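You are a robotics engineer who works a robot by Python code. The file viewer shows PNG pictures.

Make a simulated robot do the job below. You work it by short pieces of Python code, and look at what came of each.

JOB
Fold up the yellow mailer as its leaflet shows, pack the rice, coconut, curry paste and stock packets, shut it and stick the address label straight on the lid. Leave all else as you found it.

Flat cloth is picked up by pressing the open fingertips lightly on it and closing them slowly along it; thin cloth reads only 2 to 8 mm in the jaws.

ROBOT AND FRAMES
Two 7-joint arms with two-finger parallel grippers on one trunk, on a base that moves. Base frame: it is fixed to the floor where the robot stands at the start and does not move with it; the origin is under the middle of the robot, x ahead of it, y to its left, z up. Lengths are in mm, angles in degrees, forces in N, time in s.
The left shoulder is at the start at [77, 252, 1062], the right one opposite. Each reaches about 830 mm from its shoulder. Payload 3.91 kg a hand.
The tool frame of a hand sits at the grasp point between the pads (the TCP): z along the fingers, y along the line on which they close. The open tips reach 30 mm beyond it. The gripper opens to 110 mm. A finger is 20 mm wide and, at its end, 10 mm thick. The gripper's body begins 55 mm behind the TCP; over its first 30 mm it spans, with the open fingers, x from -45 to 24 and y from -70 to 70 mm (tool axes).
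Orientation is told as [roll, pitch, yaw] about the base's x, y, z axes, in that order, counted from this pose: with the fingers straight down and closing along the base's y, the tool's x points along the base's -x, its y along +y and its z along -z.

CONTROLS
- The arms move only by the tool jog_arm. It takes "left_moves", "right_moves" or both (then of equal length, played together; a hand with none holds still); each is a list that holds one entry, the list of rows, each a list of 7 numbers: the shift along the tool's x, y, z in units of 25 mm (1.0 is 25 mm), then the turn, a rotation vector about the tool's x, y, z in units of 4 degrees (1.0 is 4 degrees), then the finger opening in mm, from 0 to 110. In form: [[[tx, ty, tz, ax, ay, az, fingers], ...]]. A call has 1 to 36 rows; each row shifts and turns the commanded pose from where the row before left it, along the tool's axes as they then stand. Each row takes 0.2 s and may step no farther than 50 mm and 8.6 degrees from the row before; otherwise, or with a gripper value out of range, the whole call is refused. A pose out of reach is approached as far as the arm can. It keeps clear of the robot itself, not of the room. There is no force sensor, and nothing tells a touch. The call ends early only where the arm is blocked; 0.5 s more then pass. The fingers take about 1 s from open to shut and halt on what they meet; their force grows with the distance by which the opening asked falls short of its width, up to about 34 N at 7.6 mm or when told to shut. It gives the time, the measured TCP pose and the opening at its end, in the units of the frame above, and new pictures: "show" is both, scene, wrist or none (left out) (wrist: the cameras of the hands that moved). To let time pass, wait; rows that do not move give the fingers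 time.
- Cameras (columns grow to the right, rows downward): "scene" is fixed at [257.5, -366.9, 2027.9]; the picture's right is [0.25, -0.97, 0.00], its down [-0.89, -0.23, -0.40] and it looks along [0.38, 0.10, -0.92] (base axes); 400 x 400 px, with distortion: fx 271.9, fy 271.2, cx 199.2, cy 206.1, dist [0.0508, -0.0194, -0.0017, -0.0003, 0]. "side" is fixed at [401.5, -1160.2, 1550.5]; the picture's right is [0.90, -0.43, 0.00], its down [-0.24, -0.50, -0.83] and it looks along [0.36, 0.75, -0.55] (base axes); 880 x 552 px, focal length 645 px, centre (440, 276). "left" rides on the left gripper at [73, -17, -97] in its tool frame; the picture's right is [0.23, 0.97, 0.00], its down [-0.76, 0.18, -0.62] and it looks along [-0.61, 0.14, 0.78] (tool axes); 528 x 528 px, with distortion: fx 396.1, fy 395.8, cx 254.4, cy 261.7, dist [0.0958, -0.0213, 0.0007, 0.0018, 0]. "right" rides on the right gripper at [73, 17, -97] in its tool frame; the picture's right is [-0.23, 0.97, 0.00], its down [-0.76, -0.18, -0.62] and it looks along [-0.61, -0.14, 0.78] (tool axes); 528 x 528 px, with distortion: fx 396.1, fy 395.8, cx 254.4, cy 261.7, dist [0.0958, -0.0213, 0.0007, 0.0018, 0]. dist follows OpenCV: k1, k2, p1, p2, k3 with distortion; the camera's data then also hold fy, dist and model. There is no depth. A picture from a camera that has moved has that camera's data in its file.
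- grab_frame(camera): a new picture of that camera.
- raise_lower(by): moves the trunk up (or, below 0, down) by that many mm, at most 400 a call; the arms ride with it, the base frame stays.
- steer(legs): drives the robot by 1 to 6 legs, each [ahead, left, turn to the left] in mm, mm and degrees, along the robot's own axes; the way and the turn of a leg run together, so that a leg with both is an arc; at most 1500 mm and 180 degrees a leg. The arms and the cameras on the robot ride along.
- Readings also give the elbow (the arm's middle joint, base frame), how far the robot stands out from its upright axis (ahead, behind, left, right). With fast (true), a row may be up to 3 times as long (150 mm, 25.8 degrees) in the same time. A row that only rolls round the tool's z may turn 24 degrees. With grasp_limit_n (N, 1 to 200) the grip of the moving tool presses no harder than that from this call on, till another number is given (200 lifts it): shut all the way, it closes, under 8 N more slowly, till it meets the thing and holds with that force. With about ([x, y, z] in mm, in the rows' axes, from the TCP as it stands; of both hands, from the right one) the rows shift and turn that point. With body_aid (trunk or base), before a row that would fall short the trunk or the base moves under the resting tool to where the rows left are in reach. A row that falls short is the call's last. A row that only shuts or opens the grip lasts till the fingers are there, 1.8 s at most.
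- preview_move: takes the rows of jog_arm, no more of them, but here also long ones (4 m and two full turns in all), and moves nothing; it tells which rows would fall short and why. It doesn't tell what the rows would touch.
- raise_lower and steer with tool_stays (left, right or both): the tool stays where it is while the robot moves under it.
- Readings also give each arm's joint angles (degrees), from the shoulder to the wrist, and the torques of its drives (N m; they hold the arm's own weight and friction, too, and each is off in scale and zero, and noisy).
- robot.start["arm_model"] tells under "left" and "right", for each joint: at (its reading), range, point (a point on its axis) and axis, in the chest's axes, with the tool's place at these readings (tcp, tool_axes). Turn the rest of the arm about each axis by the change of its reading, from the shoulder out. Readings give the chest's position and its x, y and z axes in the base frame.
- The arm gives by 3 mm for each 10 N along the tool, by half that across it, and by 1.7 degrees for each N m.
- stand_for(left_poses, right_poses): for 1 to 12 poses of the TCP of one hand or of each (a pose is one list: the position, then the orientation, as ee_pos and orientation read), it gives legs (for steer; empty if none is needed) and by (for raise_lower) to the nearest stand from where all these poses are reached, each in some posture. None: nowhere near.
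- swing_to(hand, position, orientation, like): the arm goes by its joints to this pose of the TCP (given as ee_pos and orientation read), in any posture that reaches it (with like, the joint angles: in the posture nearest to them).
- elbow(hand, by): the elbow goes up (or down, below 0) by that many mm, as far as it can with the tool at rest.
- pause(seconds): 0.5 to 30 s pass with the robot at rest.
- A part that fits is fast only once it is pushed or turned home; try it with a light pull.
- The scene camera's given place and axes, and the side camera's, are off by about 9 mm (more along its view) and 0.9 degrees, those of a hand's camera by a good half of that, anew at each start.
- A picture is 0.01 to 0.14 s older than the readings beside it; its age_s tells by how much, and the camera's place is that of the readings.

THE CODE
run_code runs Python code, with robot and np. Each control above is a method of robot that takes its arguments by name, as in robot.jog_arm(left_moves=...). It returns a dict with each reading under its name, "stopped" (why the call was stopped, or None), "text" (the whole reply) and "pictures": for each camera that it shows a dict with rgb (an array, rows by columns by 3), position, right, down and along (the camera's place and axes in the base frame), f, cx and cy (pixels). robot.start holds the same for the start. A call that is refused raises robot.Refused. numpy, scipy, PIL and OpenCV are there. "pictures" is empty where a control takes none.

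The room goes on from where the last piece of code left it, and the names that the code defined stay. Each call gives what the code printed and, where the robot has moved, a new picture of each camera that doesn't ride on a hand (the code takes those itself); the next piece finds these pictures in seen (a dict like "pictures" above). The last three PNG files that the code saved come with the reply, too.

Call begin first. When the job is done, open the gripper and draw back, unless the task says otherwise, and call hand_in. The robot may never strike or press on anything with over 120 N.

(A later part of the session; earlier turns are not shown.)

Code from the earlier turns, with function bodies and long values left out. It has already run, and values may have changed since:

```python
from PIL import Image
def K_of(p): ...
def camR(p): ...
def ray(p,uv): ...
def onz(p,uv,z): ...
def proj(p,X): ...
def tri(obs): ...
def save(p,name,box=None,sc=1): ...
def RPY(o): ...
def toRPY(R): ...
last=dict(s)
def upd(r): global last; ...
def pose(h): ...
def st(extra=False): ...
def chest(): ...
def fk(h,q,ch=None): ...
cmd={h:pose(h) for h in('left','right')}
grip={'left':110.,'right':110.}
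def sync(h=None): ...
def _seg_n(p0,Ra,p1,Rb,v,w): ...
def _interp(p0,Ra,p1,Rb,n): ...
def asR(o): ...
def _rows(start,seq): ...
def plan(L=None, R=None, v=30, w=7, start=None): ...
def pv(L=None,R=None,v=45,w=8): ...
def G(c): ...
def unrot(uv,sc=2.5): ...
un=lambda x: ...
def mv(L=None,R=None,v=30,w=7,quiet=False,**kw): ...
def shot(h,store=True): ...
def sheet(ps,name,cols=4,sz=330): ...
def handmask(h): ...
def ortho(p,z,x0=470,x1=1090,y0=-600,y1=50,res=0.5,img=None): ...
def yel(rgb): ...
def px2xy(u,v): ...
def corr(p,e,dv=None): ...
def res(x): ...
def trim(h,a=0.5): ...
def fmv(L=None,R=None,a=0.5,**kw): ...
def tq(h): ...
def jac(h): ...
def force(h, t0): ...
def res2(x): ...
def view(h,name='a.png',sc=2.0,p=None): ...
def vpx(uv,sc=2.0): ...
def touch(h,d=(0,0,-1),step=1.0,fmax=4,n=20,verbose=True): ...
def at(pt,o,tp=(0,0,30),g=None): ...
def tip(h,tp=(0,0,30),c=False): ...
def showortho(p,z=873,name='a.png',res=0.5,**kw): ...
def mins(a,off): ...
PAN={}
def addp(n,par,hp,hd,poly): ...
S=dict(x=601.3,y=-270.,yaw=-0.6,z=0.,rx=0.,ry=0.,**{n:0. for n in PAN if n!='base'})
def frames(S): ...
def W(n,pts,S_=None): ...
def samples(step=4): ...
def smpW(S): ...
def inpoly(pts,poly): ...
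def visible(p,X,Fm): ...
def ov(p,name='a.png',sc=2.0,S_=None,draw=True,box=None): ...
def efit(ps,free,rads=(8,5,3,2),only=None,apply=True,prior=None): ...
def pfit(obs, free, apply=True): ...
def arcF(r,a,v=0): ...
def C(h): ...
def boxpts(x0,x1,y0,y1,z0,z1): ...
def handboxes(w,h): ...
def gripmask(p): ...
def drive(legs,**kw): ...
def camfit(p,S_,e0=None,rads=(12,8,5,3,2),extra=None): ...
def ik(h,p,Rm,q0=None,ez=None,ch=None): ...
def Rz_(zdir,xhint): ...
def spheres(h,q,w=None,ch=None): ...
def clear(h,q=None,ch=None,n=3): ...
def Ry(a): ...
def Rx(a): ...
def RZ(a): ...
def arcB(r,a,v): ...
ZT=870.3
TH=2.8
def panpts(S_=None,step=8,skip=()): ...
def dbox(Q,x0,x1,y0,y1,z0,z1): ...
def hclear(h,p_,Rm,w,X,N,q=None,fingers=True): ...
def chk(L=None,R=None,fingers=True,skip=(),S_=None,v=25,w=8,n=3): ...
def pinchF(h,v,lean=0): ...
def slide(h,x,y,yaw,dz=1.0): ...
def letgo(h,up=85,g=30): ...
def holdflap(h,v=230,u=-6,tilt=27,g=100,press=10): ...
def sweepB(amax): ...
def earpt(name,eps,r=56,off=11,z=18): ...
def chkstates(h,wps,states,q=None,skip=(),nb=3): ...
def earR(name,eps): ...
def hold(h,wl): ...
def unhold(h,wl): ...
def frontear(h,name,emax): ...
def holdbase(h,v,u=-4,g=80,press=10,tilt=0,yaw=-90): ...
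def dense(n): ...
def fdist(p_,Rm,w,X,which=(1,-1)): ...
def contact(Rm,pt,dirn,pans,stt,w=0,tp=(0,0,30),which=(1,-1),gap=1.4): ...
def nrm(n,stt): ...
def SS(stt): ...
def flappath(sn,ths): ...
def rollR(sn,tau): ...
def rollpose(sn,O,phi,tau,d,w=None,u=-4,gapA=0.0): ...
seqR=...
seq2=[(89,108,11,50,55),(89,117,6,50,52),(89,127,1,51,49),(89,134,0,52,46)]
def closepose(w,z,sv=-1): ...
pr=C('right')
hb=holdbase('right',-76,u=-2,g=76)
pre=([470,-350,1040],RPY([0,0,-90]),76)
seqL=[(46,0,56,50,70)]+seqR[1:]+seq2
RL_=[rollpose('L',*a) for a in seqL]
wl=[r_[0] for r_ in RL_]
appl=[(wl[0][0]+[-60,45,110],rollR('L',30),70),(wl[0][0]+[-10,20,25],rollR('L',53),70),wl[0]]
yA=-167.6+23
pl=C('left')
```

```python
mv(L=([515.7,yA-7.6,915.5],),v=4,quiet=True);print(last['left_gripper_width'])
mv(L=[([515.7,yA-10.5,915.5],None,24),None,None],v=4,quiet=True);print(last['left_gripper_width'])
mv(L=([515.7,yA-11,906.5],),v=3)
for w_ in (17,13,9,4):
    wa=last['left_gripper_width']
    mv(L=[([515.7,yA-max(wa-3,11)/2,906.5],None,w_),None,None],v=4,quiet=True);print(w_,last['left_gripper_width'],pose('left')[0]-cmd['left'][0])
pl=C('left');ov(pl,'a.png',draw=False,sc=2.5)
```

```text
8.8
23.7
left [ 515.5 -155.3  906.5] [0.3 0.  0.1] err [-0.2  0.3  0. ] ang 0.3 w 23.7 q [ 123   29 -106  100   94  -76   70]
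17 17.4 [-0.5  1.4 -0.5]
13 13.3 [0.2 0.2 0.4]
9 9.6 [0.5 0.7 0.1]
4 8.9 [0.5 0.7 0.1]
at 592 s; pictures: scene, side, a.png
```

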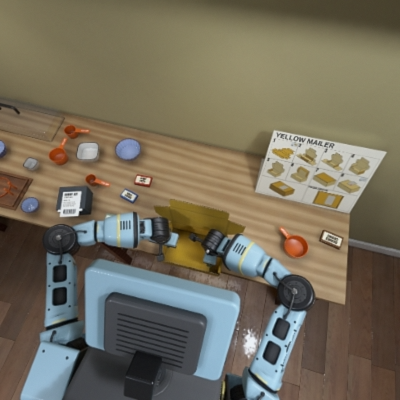

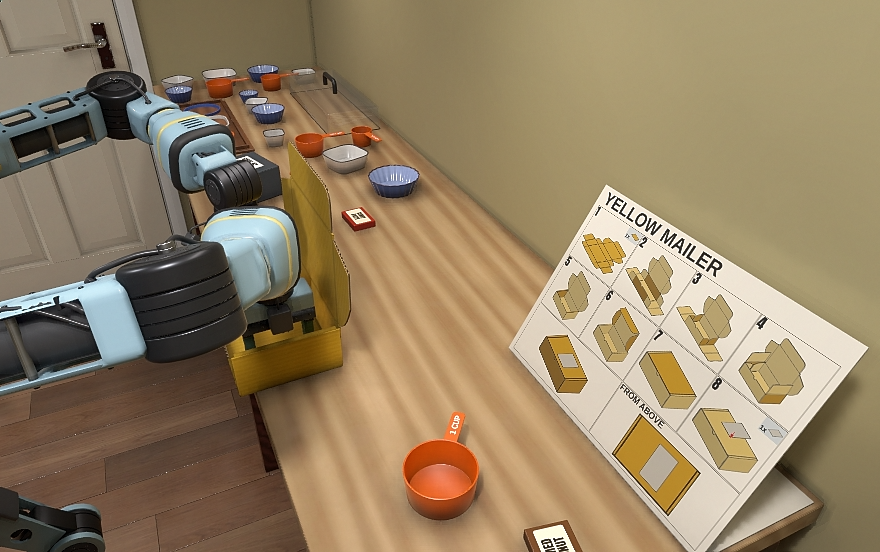

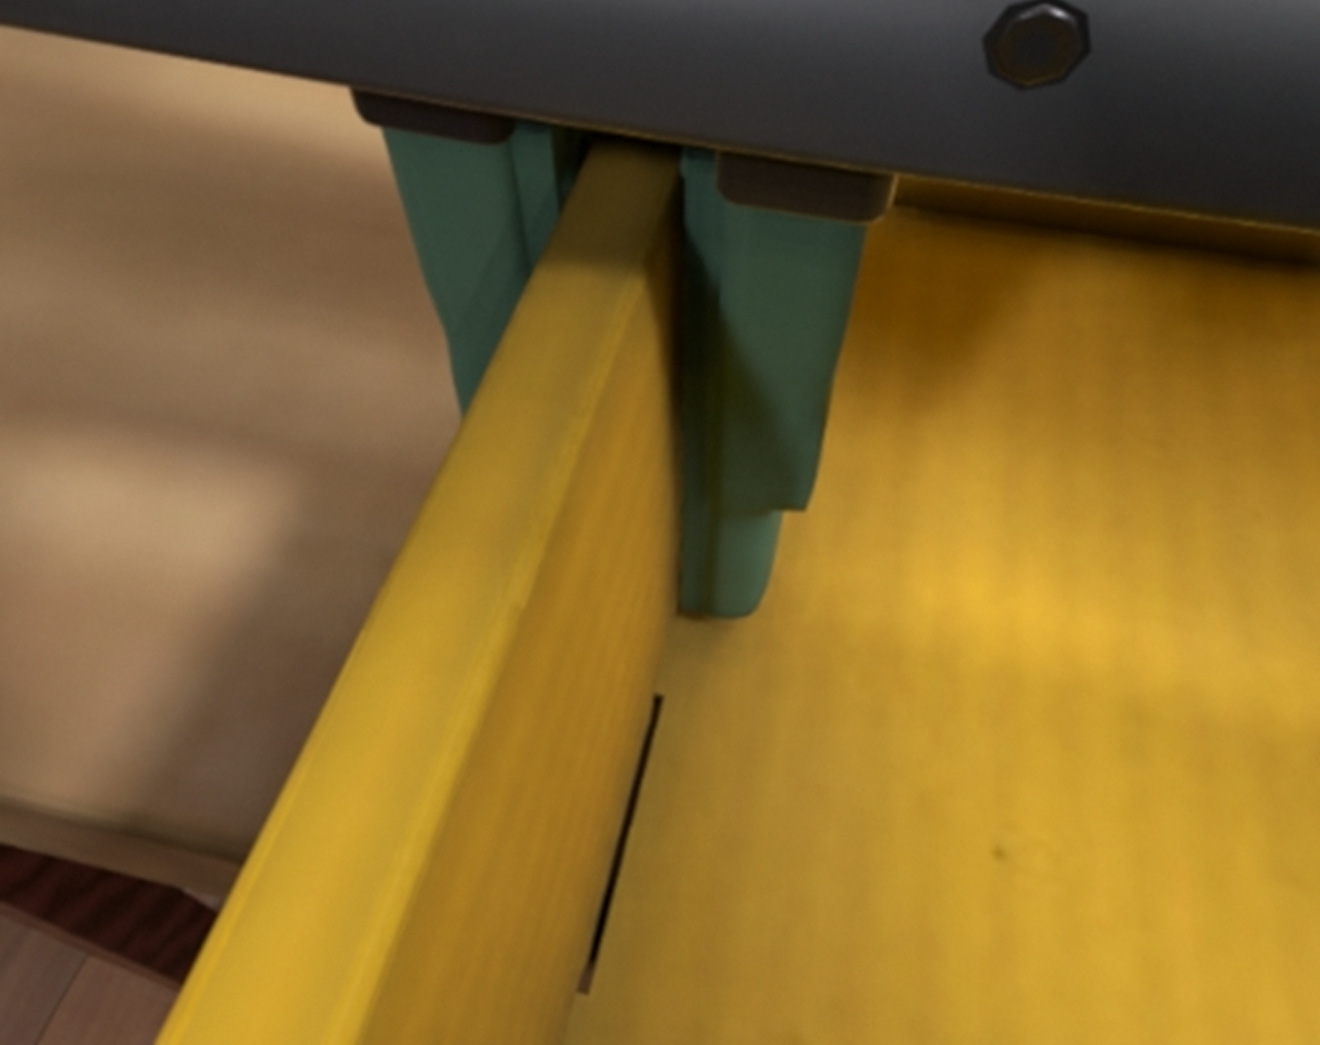

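```python
S.update(OL=90,SL=90,IL=90,eFL=90,eBL=90)
unhold('right',hb)
fmv(R=([440,-480,1060],[0,0,-20],100),quiet=True)
slide('left',568,-270,0.1,dz=0.5)
mv(L=[(None,None,14),None,(None,None,20),None,(None,None,30),None],quiet=True)
mv(L=(cmd['left'][0]+[0,0,110],),v=12,quiet=True);trim('left')
fmv(L=([520,-230,1010],[18,0,25],100),quiet=True)
pl=C('left');pr=C('right');ps=C('side')
efit([pl,pr,ps],['x','y','yaw','F','B','lid','OL','OR'],rads=(6,4,2));ov(pl,'a.png',draw=False,sc=2.5);ov(ps,'b.png',box=(200,120,440,420),sc=4)
```

```text
left [ 563.  -150.1  906.2] [-0.1  0.   0.1] err [-0.8  0.  -0.8] ang 0.1 w 8.9 q [ 122   26 -106   89   95  -77   61]
{'x': 569.2, 'y': -271.0, 'yaw': -0.3, 'F': 87.2, 'B': 89.1, 'lid': -0.8, 'OL': 87.2, 'OR': 90.0} n 1500 med 0.49
at 606 s; pictures: scene, side, a.png, b.png
```

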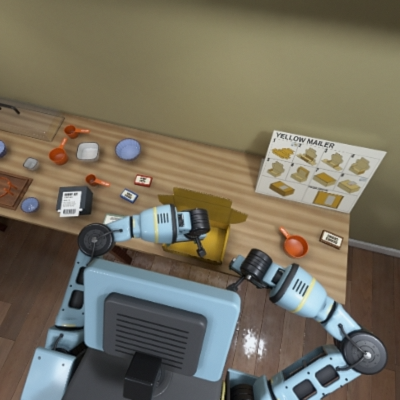

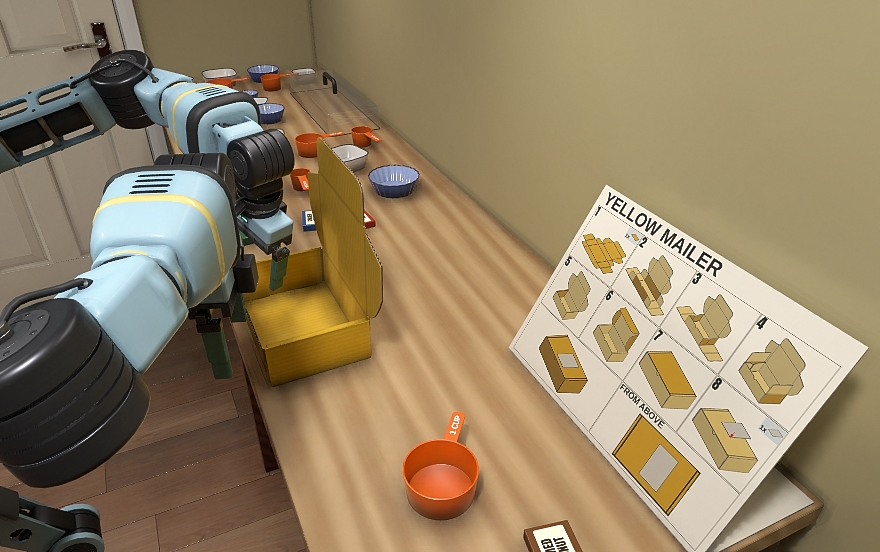

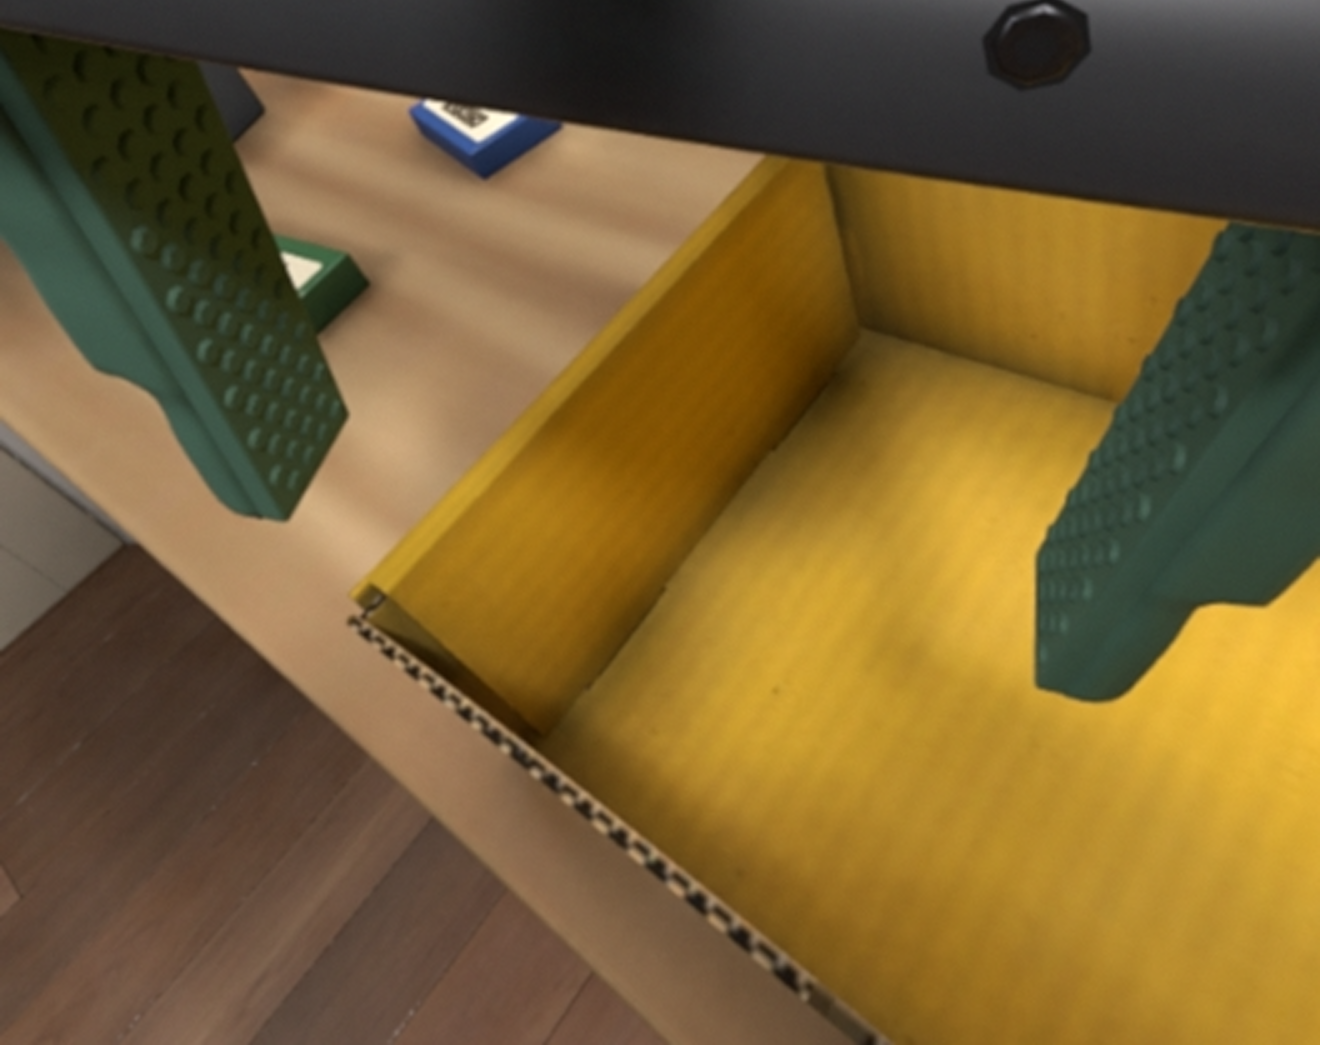

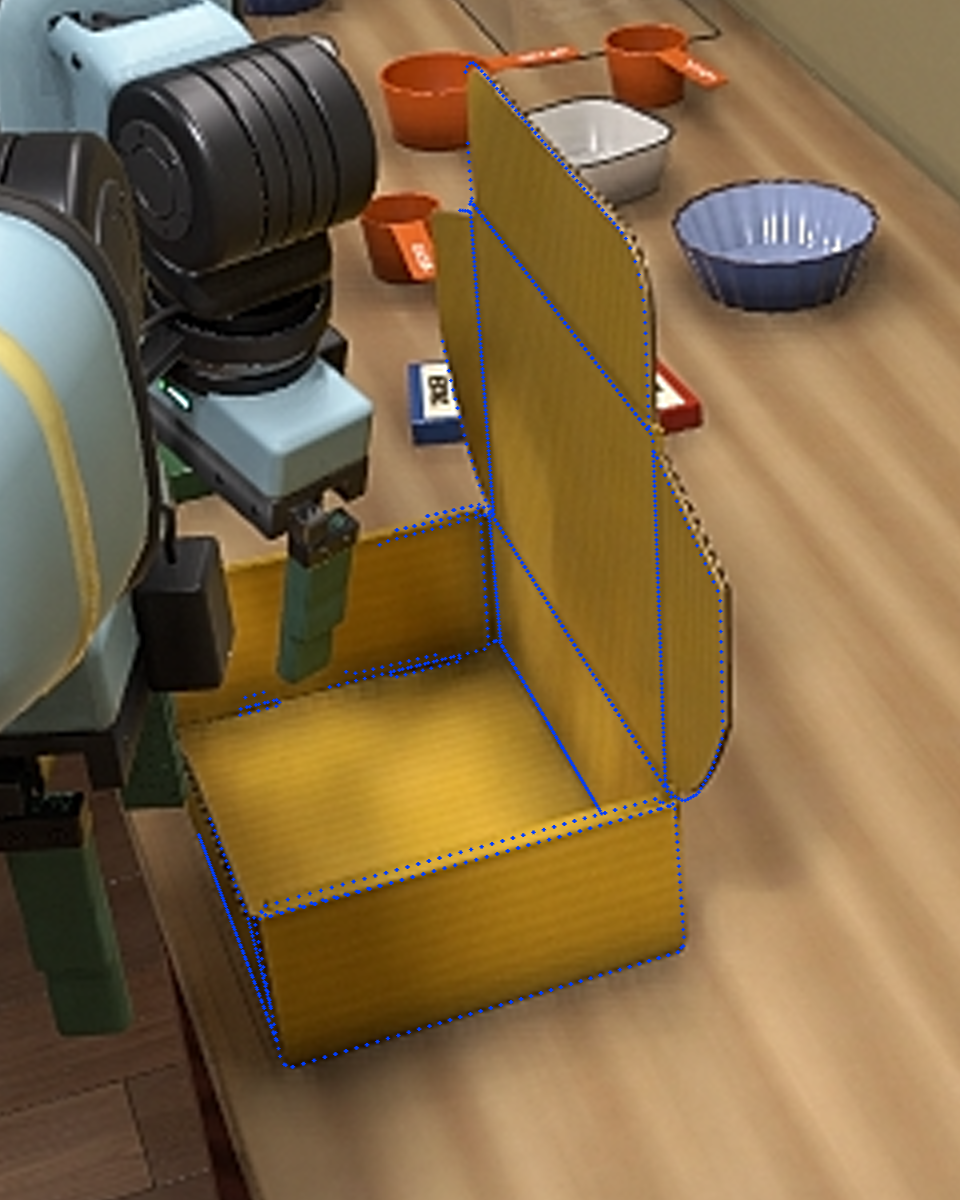

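```python
S.update(OL=89,OR=90)
fmv(L=([470,-150,1050],[0,0,0],100),quiet=True)
fmv(L=([420,-20,1050],[0,0,0],100),R=([440,-560,1060],[0,0,0],100),quiet=True)
drive([[125,0,0]])
fmv(L=([540,75,1030],[0,0,0],110),R=([660,-800,1020],[0,0,-10],110))
V1=C('left');W1=C('right')
fmv(L=([690,55,1020],[0,0,0],110),R=([720,-770,1000],[0,0,-80],110))
V2=C('left');W2=C('right')
def two(ps_,name):
    ims=[ov(p,None,draw=False,sc=1.5) for p in ps_];im=Image.new('RGB',(sum(i.width for i in ims),ims[0].height));x_=0
    for i in ims: im.paste(i,(x_,0));x_+=i.width
    im.save(name)
ov(V1,'a.png',draw=False);ov(V2,'b.png',draw=False);two([W1,W2],'c.png')
```

```text
None [145.2, -274.6, -0.0]
left [ 541.2   75.2 1030. ] [-0.2  0.   0.1] err [1.2 0.2 0. ] ang 0.2 w 110.1 q [137  74 -99 123 101 -96  49]
right [ 660.2 -801.2 1020.8] [ 0.2  0.  -9.9] err [ 0.2 -1.2  0.8] ang 0.2 w 109.8 q [ 135   68 -105   78  -83   94 -160]
left [ 689.9   54.7 1020.7] [-0.2  0.2  0. ] err [-0.1 -0.3  0.7] ang 0.3 w 110.1 q [128  52 -98  90  98 -92  38]
right [ 720.6 -769.4  999.5] [ -0.4   0.  -80.3] err [ 0.6  0.6 -0.5] ang 0.5 w 109.8 q [ 127   55 -105   65  -82   89  -91]
at 615 s; pictures: scene, side, a.png, b.png, c.png
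```

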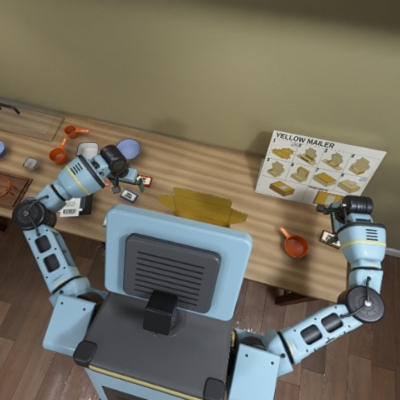

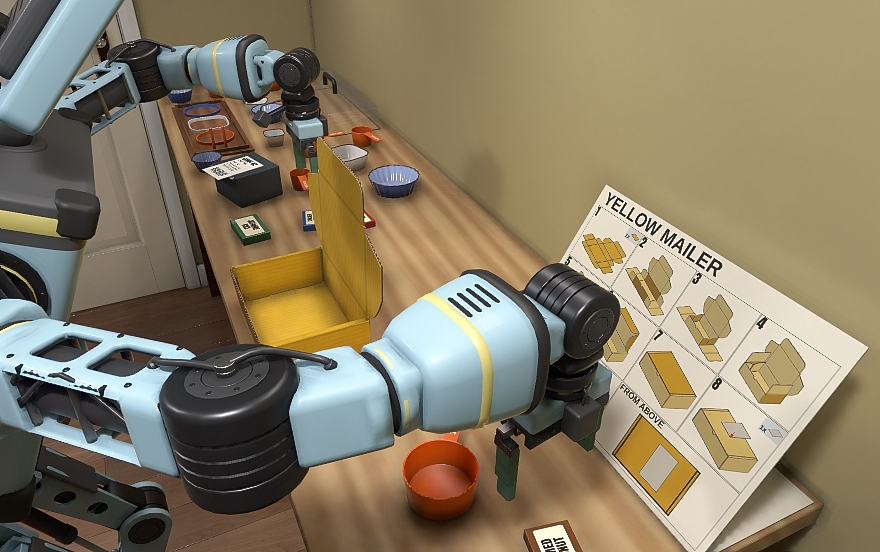

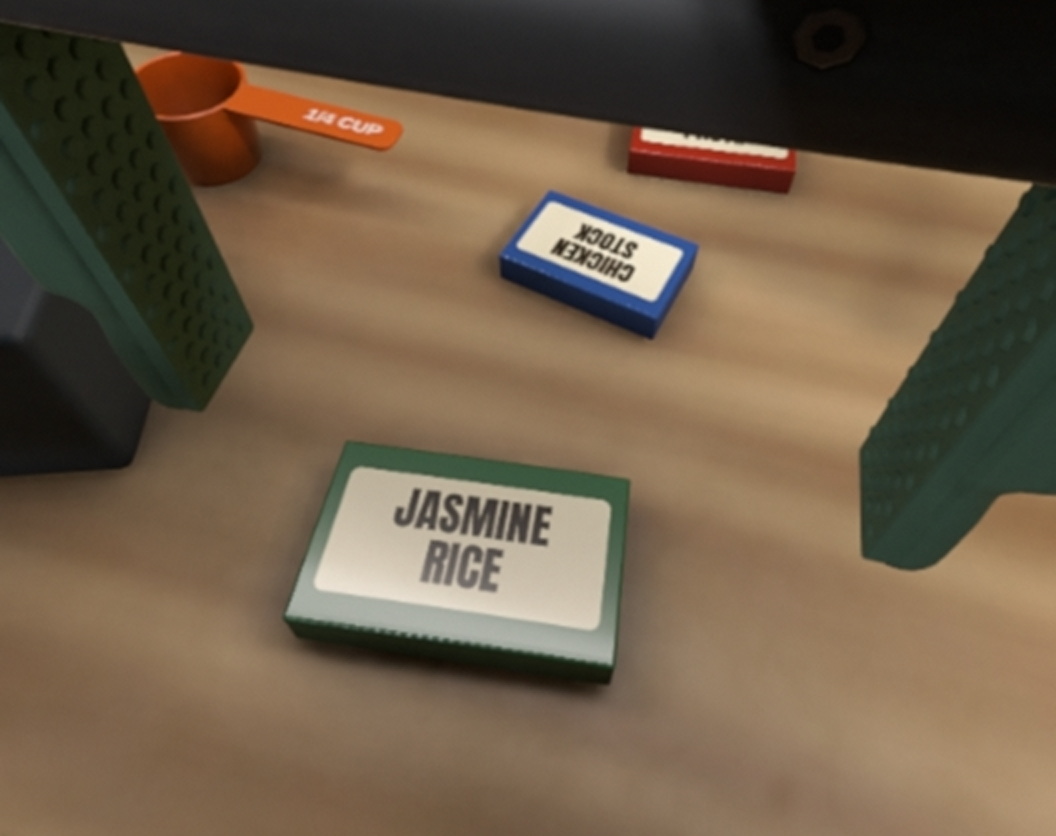

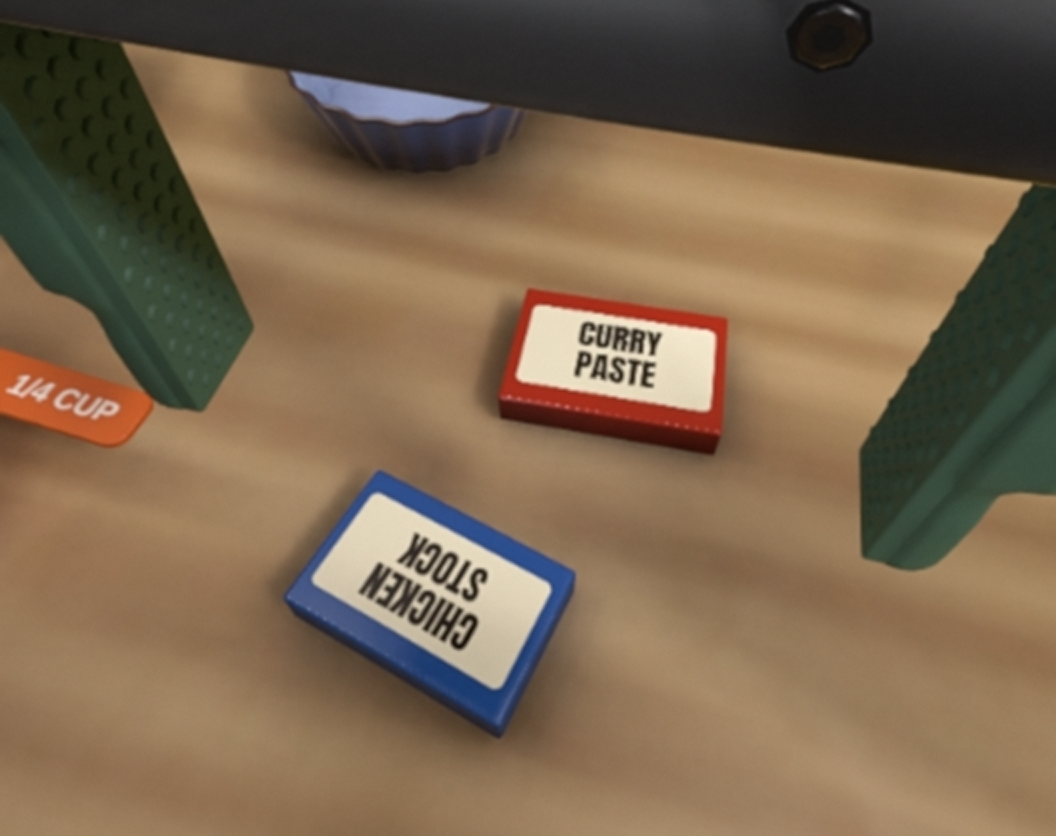

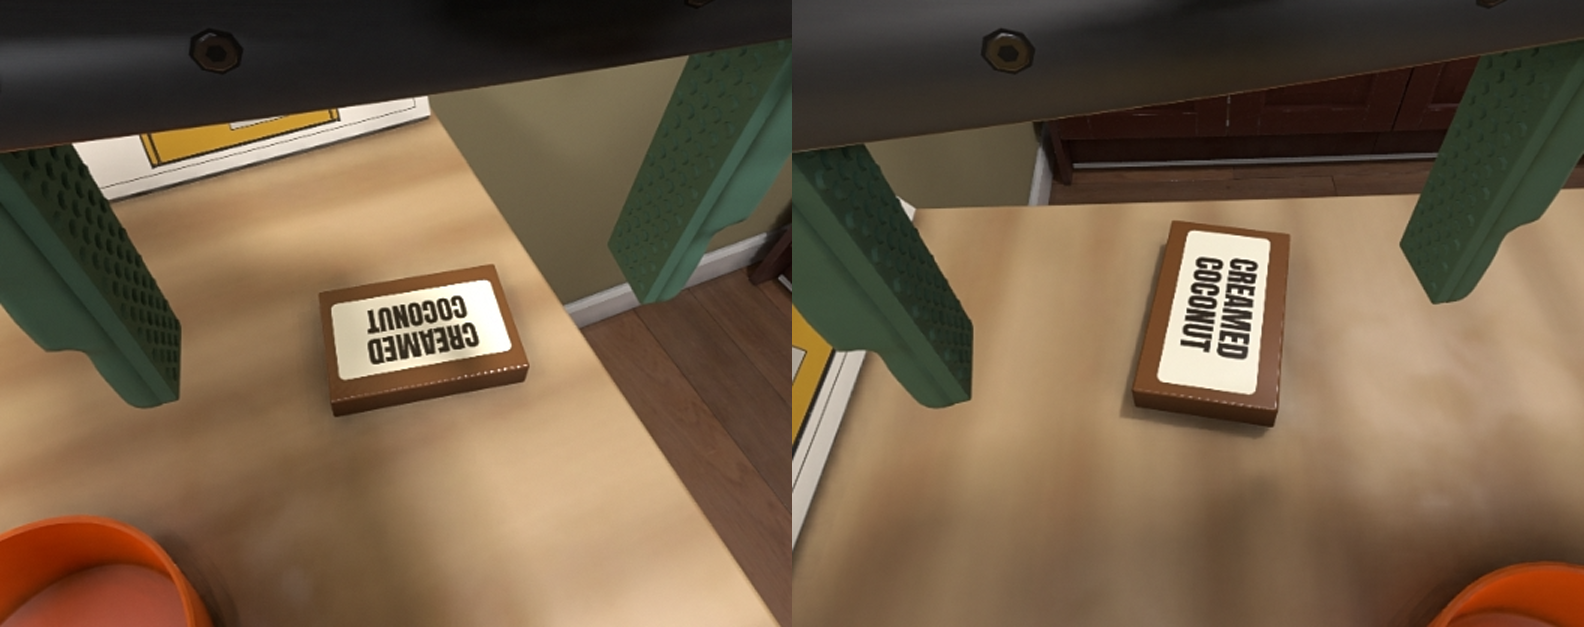

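```python
print(S)
st()
```

```text
{'x': 569.1644186775993, 'y': -271.01527261114353, 'yaw': -0.2915800649601802, 'z': 0, 'rx': 0, 'ry': 0, 'F': 87.24645484625162, 'B': 89.12658612255252, 'lid': -0.7861048821909915, 'T': 0, 'eFL': 90, 'eBL': 90, 'OL': 89, 'SL': 90, 'IL': 90, 'DL': 1.1916102522708554, 'eFR': 90, 'eBR': 90, 'OR': 90, 'SR': 90, 'IR': 90, 'DR': 0}
left [689.9, 54.7, 1020.7] [-0.2, 0.2, 0.0] w 110.1 elb [431.3, 218.9, 1195.4]
right [720.6, -769.4, 999.5] [-0.4, 0.0, -80.3] w 109.8 elb [412.7, -785.2, 1187.9]
t 615.4 stopped None
at 615 s; pictures: none, as the robot has not moved
```

```python
np.set_printoptions(precision=1,suppress=True)
def rect(p,uv,z,sc):
    X=onz(p,vpx(uv,sc),z);c=X.mean(0);e=[X[(i+1)%4]-X[i] for i in range(4)]
    print('z',z,'c',c,'sides',[round(float(np.linalg.norm(a)),1) for a in e],'ang',[round(float(np.degrees(np.arctan2(a[1],a[0]))),1) for a in e]);return X
def height(p,top,bot,sc):
    b=onz(p,vpx([bot],sc),ZT)[0];v=ray(p,vpx([top],sc))[0];o=np.array(p['position'])
    t=((b[:2]-o[:2])@v[:2])/(v[:2]@v[:2]);return round(float((o+t*v)[2]-ZT),1)
rice=[(346,442),(630,479),(614,665),(285,617)]
print('rice',height(V1,(285,617),(298,638),2),height(V1,(614,665),(610,682),2));rect(V1,rice,ZT+18,2)
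stock2=[(381,471),(576,572),(502,728),(286,598)];stock1=[(552,191),(698,245),(657,318),(501,256)]
for a,b in zip(stock1,stock2):print(tri([(V1,vpx([a],2)[0]),(V2,vpx([b],2)[0])]))
print('stock',height(V1,(657,318),(653,336),2),height(V1,(501,256),(501,274),2));rect(V2,stock2,ZT+15,2);rect(V1,stock1,ZT+15,2)
curry=[(528,290),(728,319),(719,433),(500,397)]
print('curry',height(V2,(500,397),(501,415),2),height(V2,(719,433),(715,452),2));rect(V2,curry,ZT+15,2)
co1=[(319,293),(494,265),(529,365),(332,401)];co2=[(380,221),(498,234),(485,409),(340,391)]
print('coco',height(W1,(332,401),(334,415),1.5),height(W1,(529,365),(525,380),1.5));rect(W1,co1,ZT+17,1.5);rect(W2,co2,ZT+17,1.5)
ov(V1,'a.png',draw=False);ov(V2,'b.png',draw=False);ov(W1,'c.png',sc=1.5,draw=False)
```

```text
rice 18.1 17.0
z 888.3 c [563.2  98.7 888.3] sides [94.5, 56.4, 93.9, 56.4] ang [-84.6, -175.1, 95.4, 5.6]
(array([726. , 110.9, 885. ]), [0.31809804302327954, 0.43597438303497515])
(array([709.4,  44.7, 884.3]), [0.033635350400036214, 0.01861799461079685])
(array([665.8,  55.1, 885.8]), [0.5195055069875762, 0.7453179695676672])
(array([683.3, 122.3, 885. ]), [0.3068335472235768, 0.44107109139725115])
stock 11.7 11.2
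z 885.3 c [696.   83.3 885.3] sides [68.5, 44.3, 69.8, 44.1] ang [-104.3, 166.9, 75.6, -14.9]
z 885.3 c [695.8  83.2 885.3] sides [68.0, 43.5, 68.5, 44.0] ang [-104.5, 165.8, 76.0, -14.9]
curry 11.8 12.3
z 885.3 c [787.3  46.6 885.3] sides [74.5, 48.5, 73.5, 48.3] ang [-86.8, -178.2, 93.1, 3.0]
coco 14.3 14.5
z 887.3 c [ 710.9 -824.7  887.3] sides [84.3, 53.0, 83.9, 53.2] ang [-102.1, 168.2, 78.0, -11.4]
z 887.3 c [ 711.4 -823.5  887.3] sides [54.4, 83.1, 54.0, 83.7] ang [168.9, 78.0, -10.5, -101.6]
at 615 s; pictures: a.png, b.png, c.png
```

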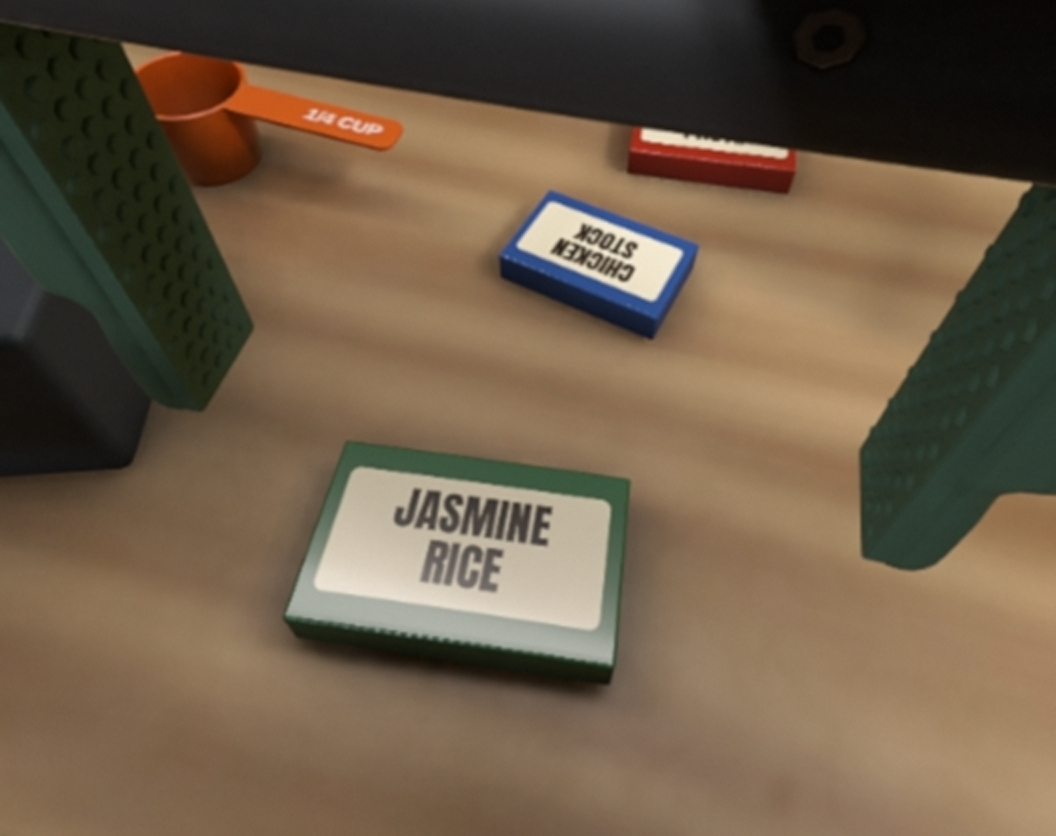

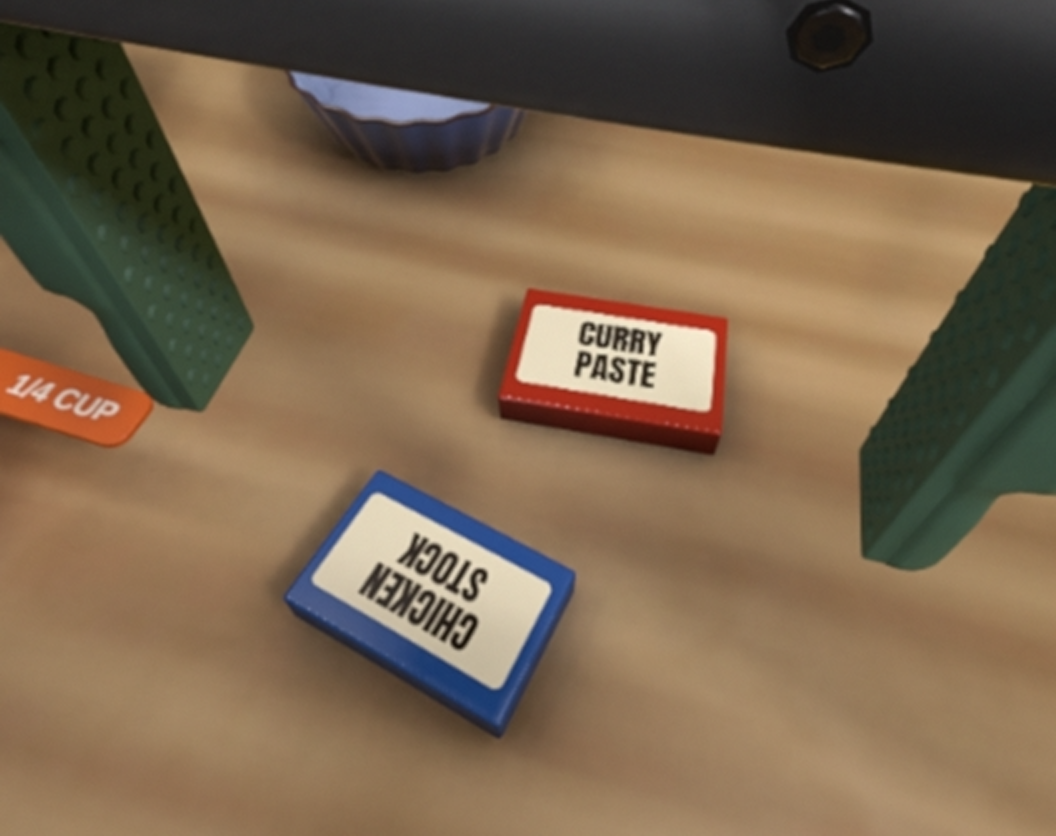

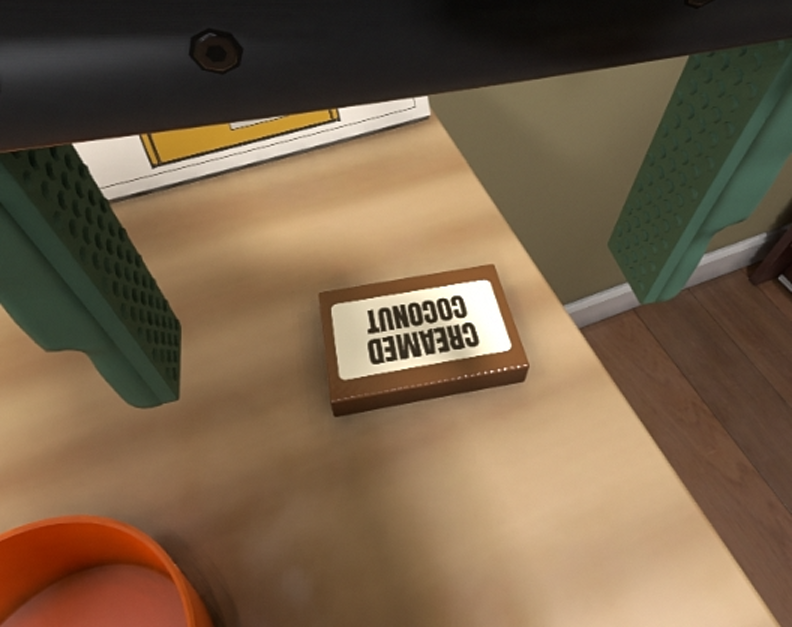

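```python
def bx(u,v,z): 
    p=W('base',[u,v]).ravel().copy();p[2]=z;return p
for h,u,v,o,g in [('left',-22,52,[0,0,-90.3],66),('left',-25,52,[0,0,-90.3],66),('right',-24,-52,[0,0,-90.3],64),('left',42,52,[0,-15,0],84),('left',42,-50,[0,-15,0],80),('left',42,52,[0,-10,0],84)]:
    for dz in (0,60,130):
        chkstates(h,[at(bx(u,v,ZT+TH+3+dz),o,g=g)],[{}])
    print()
```

```text
{} [(4, 'tip+', 'base'), (4, 'tip-', 'base'), (6, 'fing2-', 'F')] | nonfinger [(15, 'body', 'F')] [(91, 'body', 'table')] ik 0 [ 116   24 -101  114   86  -80    0]
{} [(16, 'fing-', 'F'), (17, 'tip-', 'F'), (35, 'body', 'lid')] | nonfinger [(35, 'body', 'lid')] [(151, 'body', 'table')] ik 0 [121  25 -96 115  93 -85   0]
{} [(37, 'body', 'lid'), (52, 'fing2+', 'lid'), (56, 'fing+', 'lid')] | nonfinger [(37, 'body', 'lid')] [(221, 'body', 'table')] ik 0 [127  25 -89 113 102 -91  -1]

{} [(3, 'fing2-', 'F'), (4, 'tip+', 'base'), (4, 'tip-', 'base')] | nonfinger [(15, 'body', 'F')] [(91, 'body', 'table')] ik 0 [ 116   24 -101  115   86  -80    1]
{} [(14, 'fing-', 'F'), (14, 'tip-', 'F'), (38, 'body', 'lid')] | nonfinger [(38, 'body', 'lid')] [(151, 'body', 'table')] ik 0 [121  25 -96 116  93 -85   0]
{} [(40, 'body', 'lid'), (55, 'fing2+', 'lid'), (59, 'fing+', 'lid')] | nonfinger [(40, 'body', 'lid')] [(221, 'body', 'table')] ik 0 [127  25 -89 114 102 -91  -1]

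{} [(4, 'tip+', 'base'), (4, 'tip-', 'base'), (5, 'fing2-', 'F')] | nonfinger [(15, 'body', 'F')] [(91, 'body', 'table')] ik 0 [ 116   22 -101  113  -93   80    2]
{} [(15, 'fing-', 'F'), (16, 'tip-', 'F'), (37, 'body', 'lid')] | nonfinger [(37, 'body', 'lid')] [(151, 'body', 'table')] ik 0 [ 127   22 -101  114  -83   79    1]
{} [(39, 'body', 'lid'), (55, 'fing2+', 'lid'), (59, 'fing+', 'lid')] | nonfinger [(39, 'body', 'lid')] [(221, 'body', 'table')] ik 0 [ 138   22 -101  113  -71   80   -3]

{} [(2, 'tip-', 'base'), (2, 'tip+', 'base'), (3, 'fing2+', 'IL')] | nonfinger [(7, 'body', 'SL')] [(82, 'body', 'table')] ik 0 [112  24 -98 112  69 -83  91]
{} [(11, 'fing+', 'IL'), (14, 'tip+', 'IL'), (19, 'body', 'lid')] | nonfinger [(19, 'body', 'lid')] [(142, 'body', 'table')] ik 0 [120  24 -96 114  77 -85  90]
{} [(21, 'body', 'lid'), (30, 'tip-', 'lid'), (31, 'tip+', 'lid')] | nonfinger [(21, 'body', 'lid')] [(212, 'body', 'table')] ik 0 [129  24 -94 112  88 -87  88]

{} [(2, 'tip-', 'base'), (2, 'tip+', 'base'), (5, 'fing2-', 'SR')] | nonfinger [(7, 'body', 'SR')] [(82, 'body', 'table')] ik 0 [113   7 -98  98  71 -83  95]
{} [(13, 'fing-', 'SR'), (16, 'tip-', 'SR'), (19, 'body', 'DR')] | nonfinger [(19, 'body', 'DR')] [(142, 'body', 'table')] ik 0 [121   7 -96 100  79 -84  94]
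{} [(21, 'body', 'lid'), (30, 'tip-', 'lid'), (31, 'tip+', 'lid')] | nonfinger [(21, 'body', 'lid')] [(212, 'body', 'table')] ik 0 [130   7 -94  98  89 -86  92]

{} [(2, 'fing2+', 'IL'), (3, 'tip-', 'base'), (3, 'tip+', 'base')] | nonfinger [(9, 'body', 'lid')] [(85, 'body', 'table')] ik 0 [114  24 -99 109  76 -81  87]
{} [(11, 'body', 'lid'), (12, 'fing+', 'SL'), (14, 'tip+', 'IL')] | nonfinger [(11, 'body', 'lid')] [(145, 'body', 'table')] ik 0 [121  24 -97 110  84 -83  87]
{} [(13, 'body', 'lid'), (27, 'wrist', 'T'), (30, 'tip-', 'lid')] | nonfinger [(13, 'body', 'lid')] [(215, 'body', 'table')] ik 0 [130  24 -94 108  93 -86  84]
at 615 s; pictures: none, as the robot has not moved
```

```python
o=[0,0,-84.6]
w=[([563.2,98.7,1000],o,84),at([563.2,98.7,ZT+40],o,g=84)]
if chk(L=w)>10:
    fmv(L=w[0]);fmv(L=w[1],v=15)
p=C('left');im=ov(p,'a.png',sc=1.5,draw=False)
```

```text
left rows 14 mailer [(82, 'body', 'DL', 2), (93, 'fing2-', 'DL', 0), (98, 'fing-', 'DL', 0)] room (91, 'cam', 'disp') ik 0 q [ 121   75 -101  118   89  -85  -41]
left [565.4  99.4 999.3] [  0.2   0.2 -84.9] err [ 2.2  0.7 -0.7] ang 0.4 w 83.9 q [126  75 -94 118  95 -94 -41]
left [563.2  99.6 941. ] [ -0.1   0.2 -84.7] err [0.  0.9 0.7] ang 0.2 w 83.9 q [119  75 -97 119  89 -87 -41]
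at 620 s; pictures: scene, side, a.png
```

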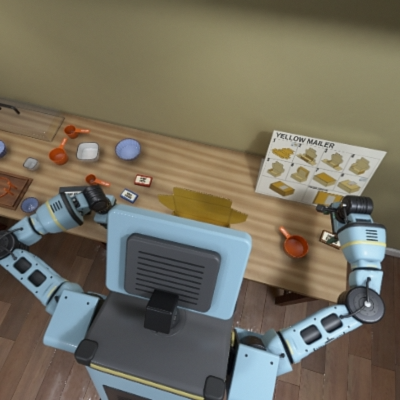

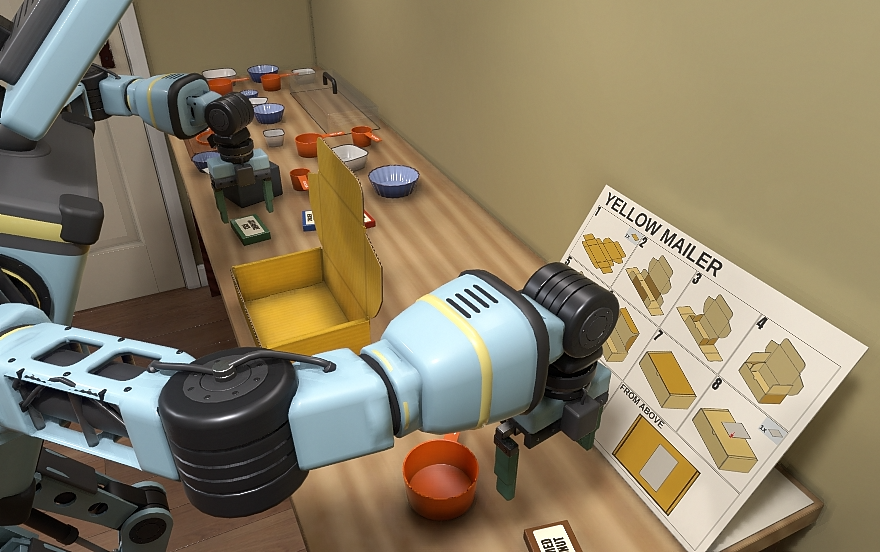

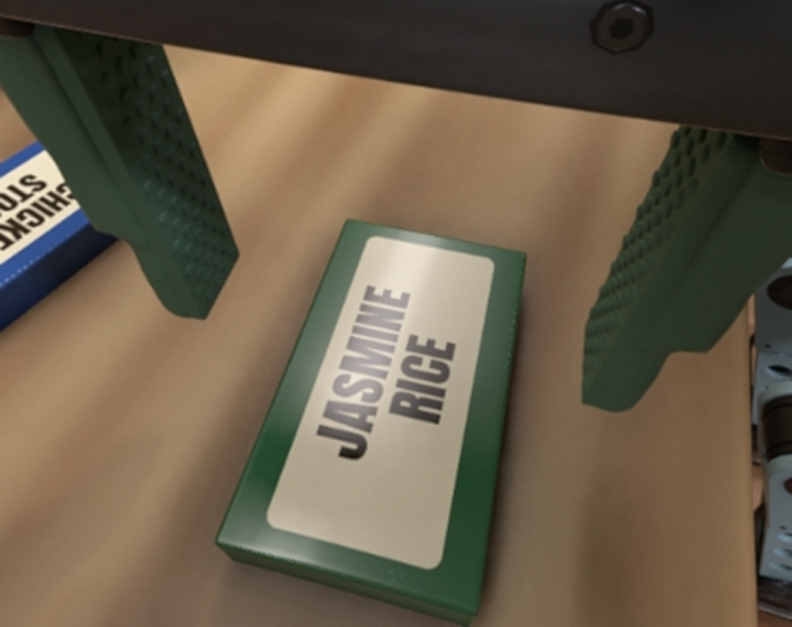

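```python
X=rect(p,[(349,219),(526,252),(474,612),(217,544)],ZT+18,1.5);c=X.mean(0)
mv(L=at([c[0],c[1],ZT+4],o,g=84),v=8)
mv(L=(None,None,0),grasp_limit_n=18);upd(robot.pause(seconds=0.6));print(last['left_gripper_width'])
fmv(L=([c[0],c[1],1005],),v=15)
p=C('left');im=ov(p,'a.png',sc=1.5,draw=False)
```

```text
z 888.3 c [561.4  99.4 888.3] sides [56.9, 95.0, 56.6, 95.4] ang [-174.6, 94.9, 5.8, -84.9]
left [562.2  98.3 904.1] [ -0.1   0.2 -84.8] err [ 0.8 -1.1 -0.2] ang 0.3 w 83.9 q [114  75 -98 118  85 -82 -40]
left [560.2  98.8 904.1] [  0.1   0.3 -84.4] err [-1.2 -0.6 -0.2] ang 0.4 w 57.4 q [114  75 -98 119  85 -82 -40]
57.3
left [ 560.9   99.5 1003.7] [  0.1   0.3 -84.5] err [-0.5  0.1 -1.3] ang 0.3 w 57.3 q [125  75 -92 119  95 -95 -40]
at 625 s; pictures: scene, side, a.png
```

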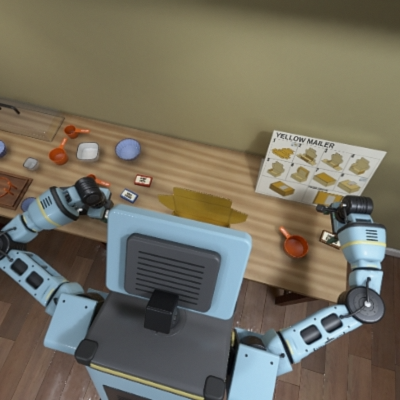

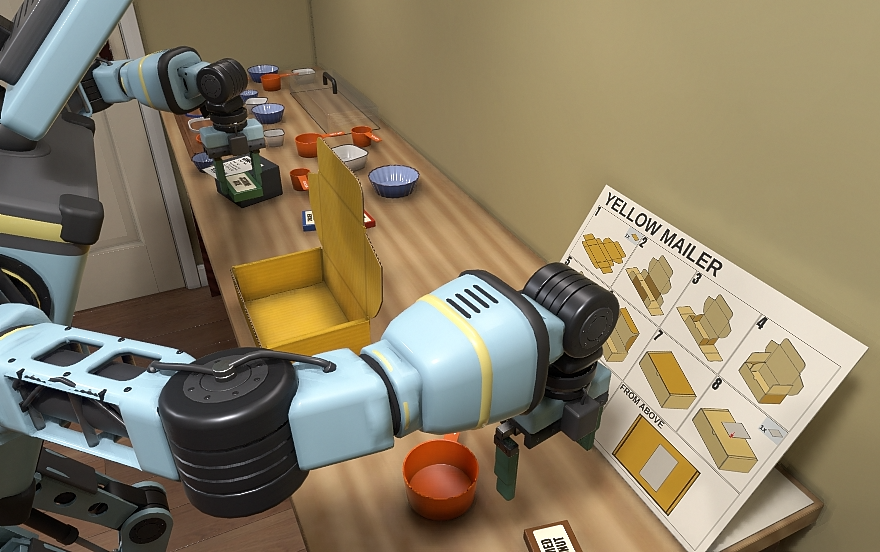

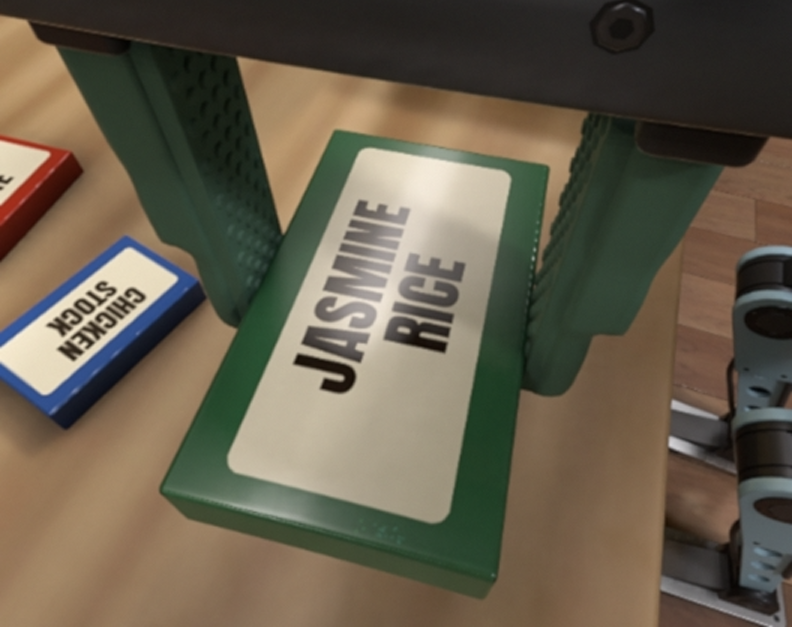

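```python
o=[0,0,-90.3]
g0=grip['left']
w=[(bx(-20,52,1005),o,None),at(bx(-20,52,ZT+TH+14),o)]
chk(L=[(a,b,60) for a,b,c in w])
fmv(L=w[0],v=25)
p=C('left');im=ov(p,'a.png',sc=1.5)
fmv(L=w[1],v=12)
p=C('left');im=ov(p,'b.png',sc=1.5)
```

```text
left rows 17 mailer [(11, 'fing2-', 'F', 16), (15, 'fing-', 'F', 16), (15, 'tip+', 'base', 16)] room (102, 'body', 'table') ik 0 q [117  24 -98 115  87 -83   0]
left [ 549.2 -219.4 1005.9] [  0.    0.  -89.9] err [-0.2 -0.5  0.9] ang 0.4 w 57.3 q [128  25 -93 114 100 -87  -1]
left [ 551.4 -221.2  918.3] [  0.1   0.  -90.4] err [ 2.  -2.3  1.2] ang 0.1 w 57.3 q [ 120   24 -100  115   90  -81    0]
at 630 s; pictures: scene, side, a.png, b.png
```

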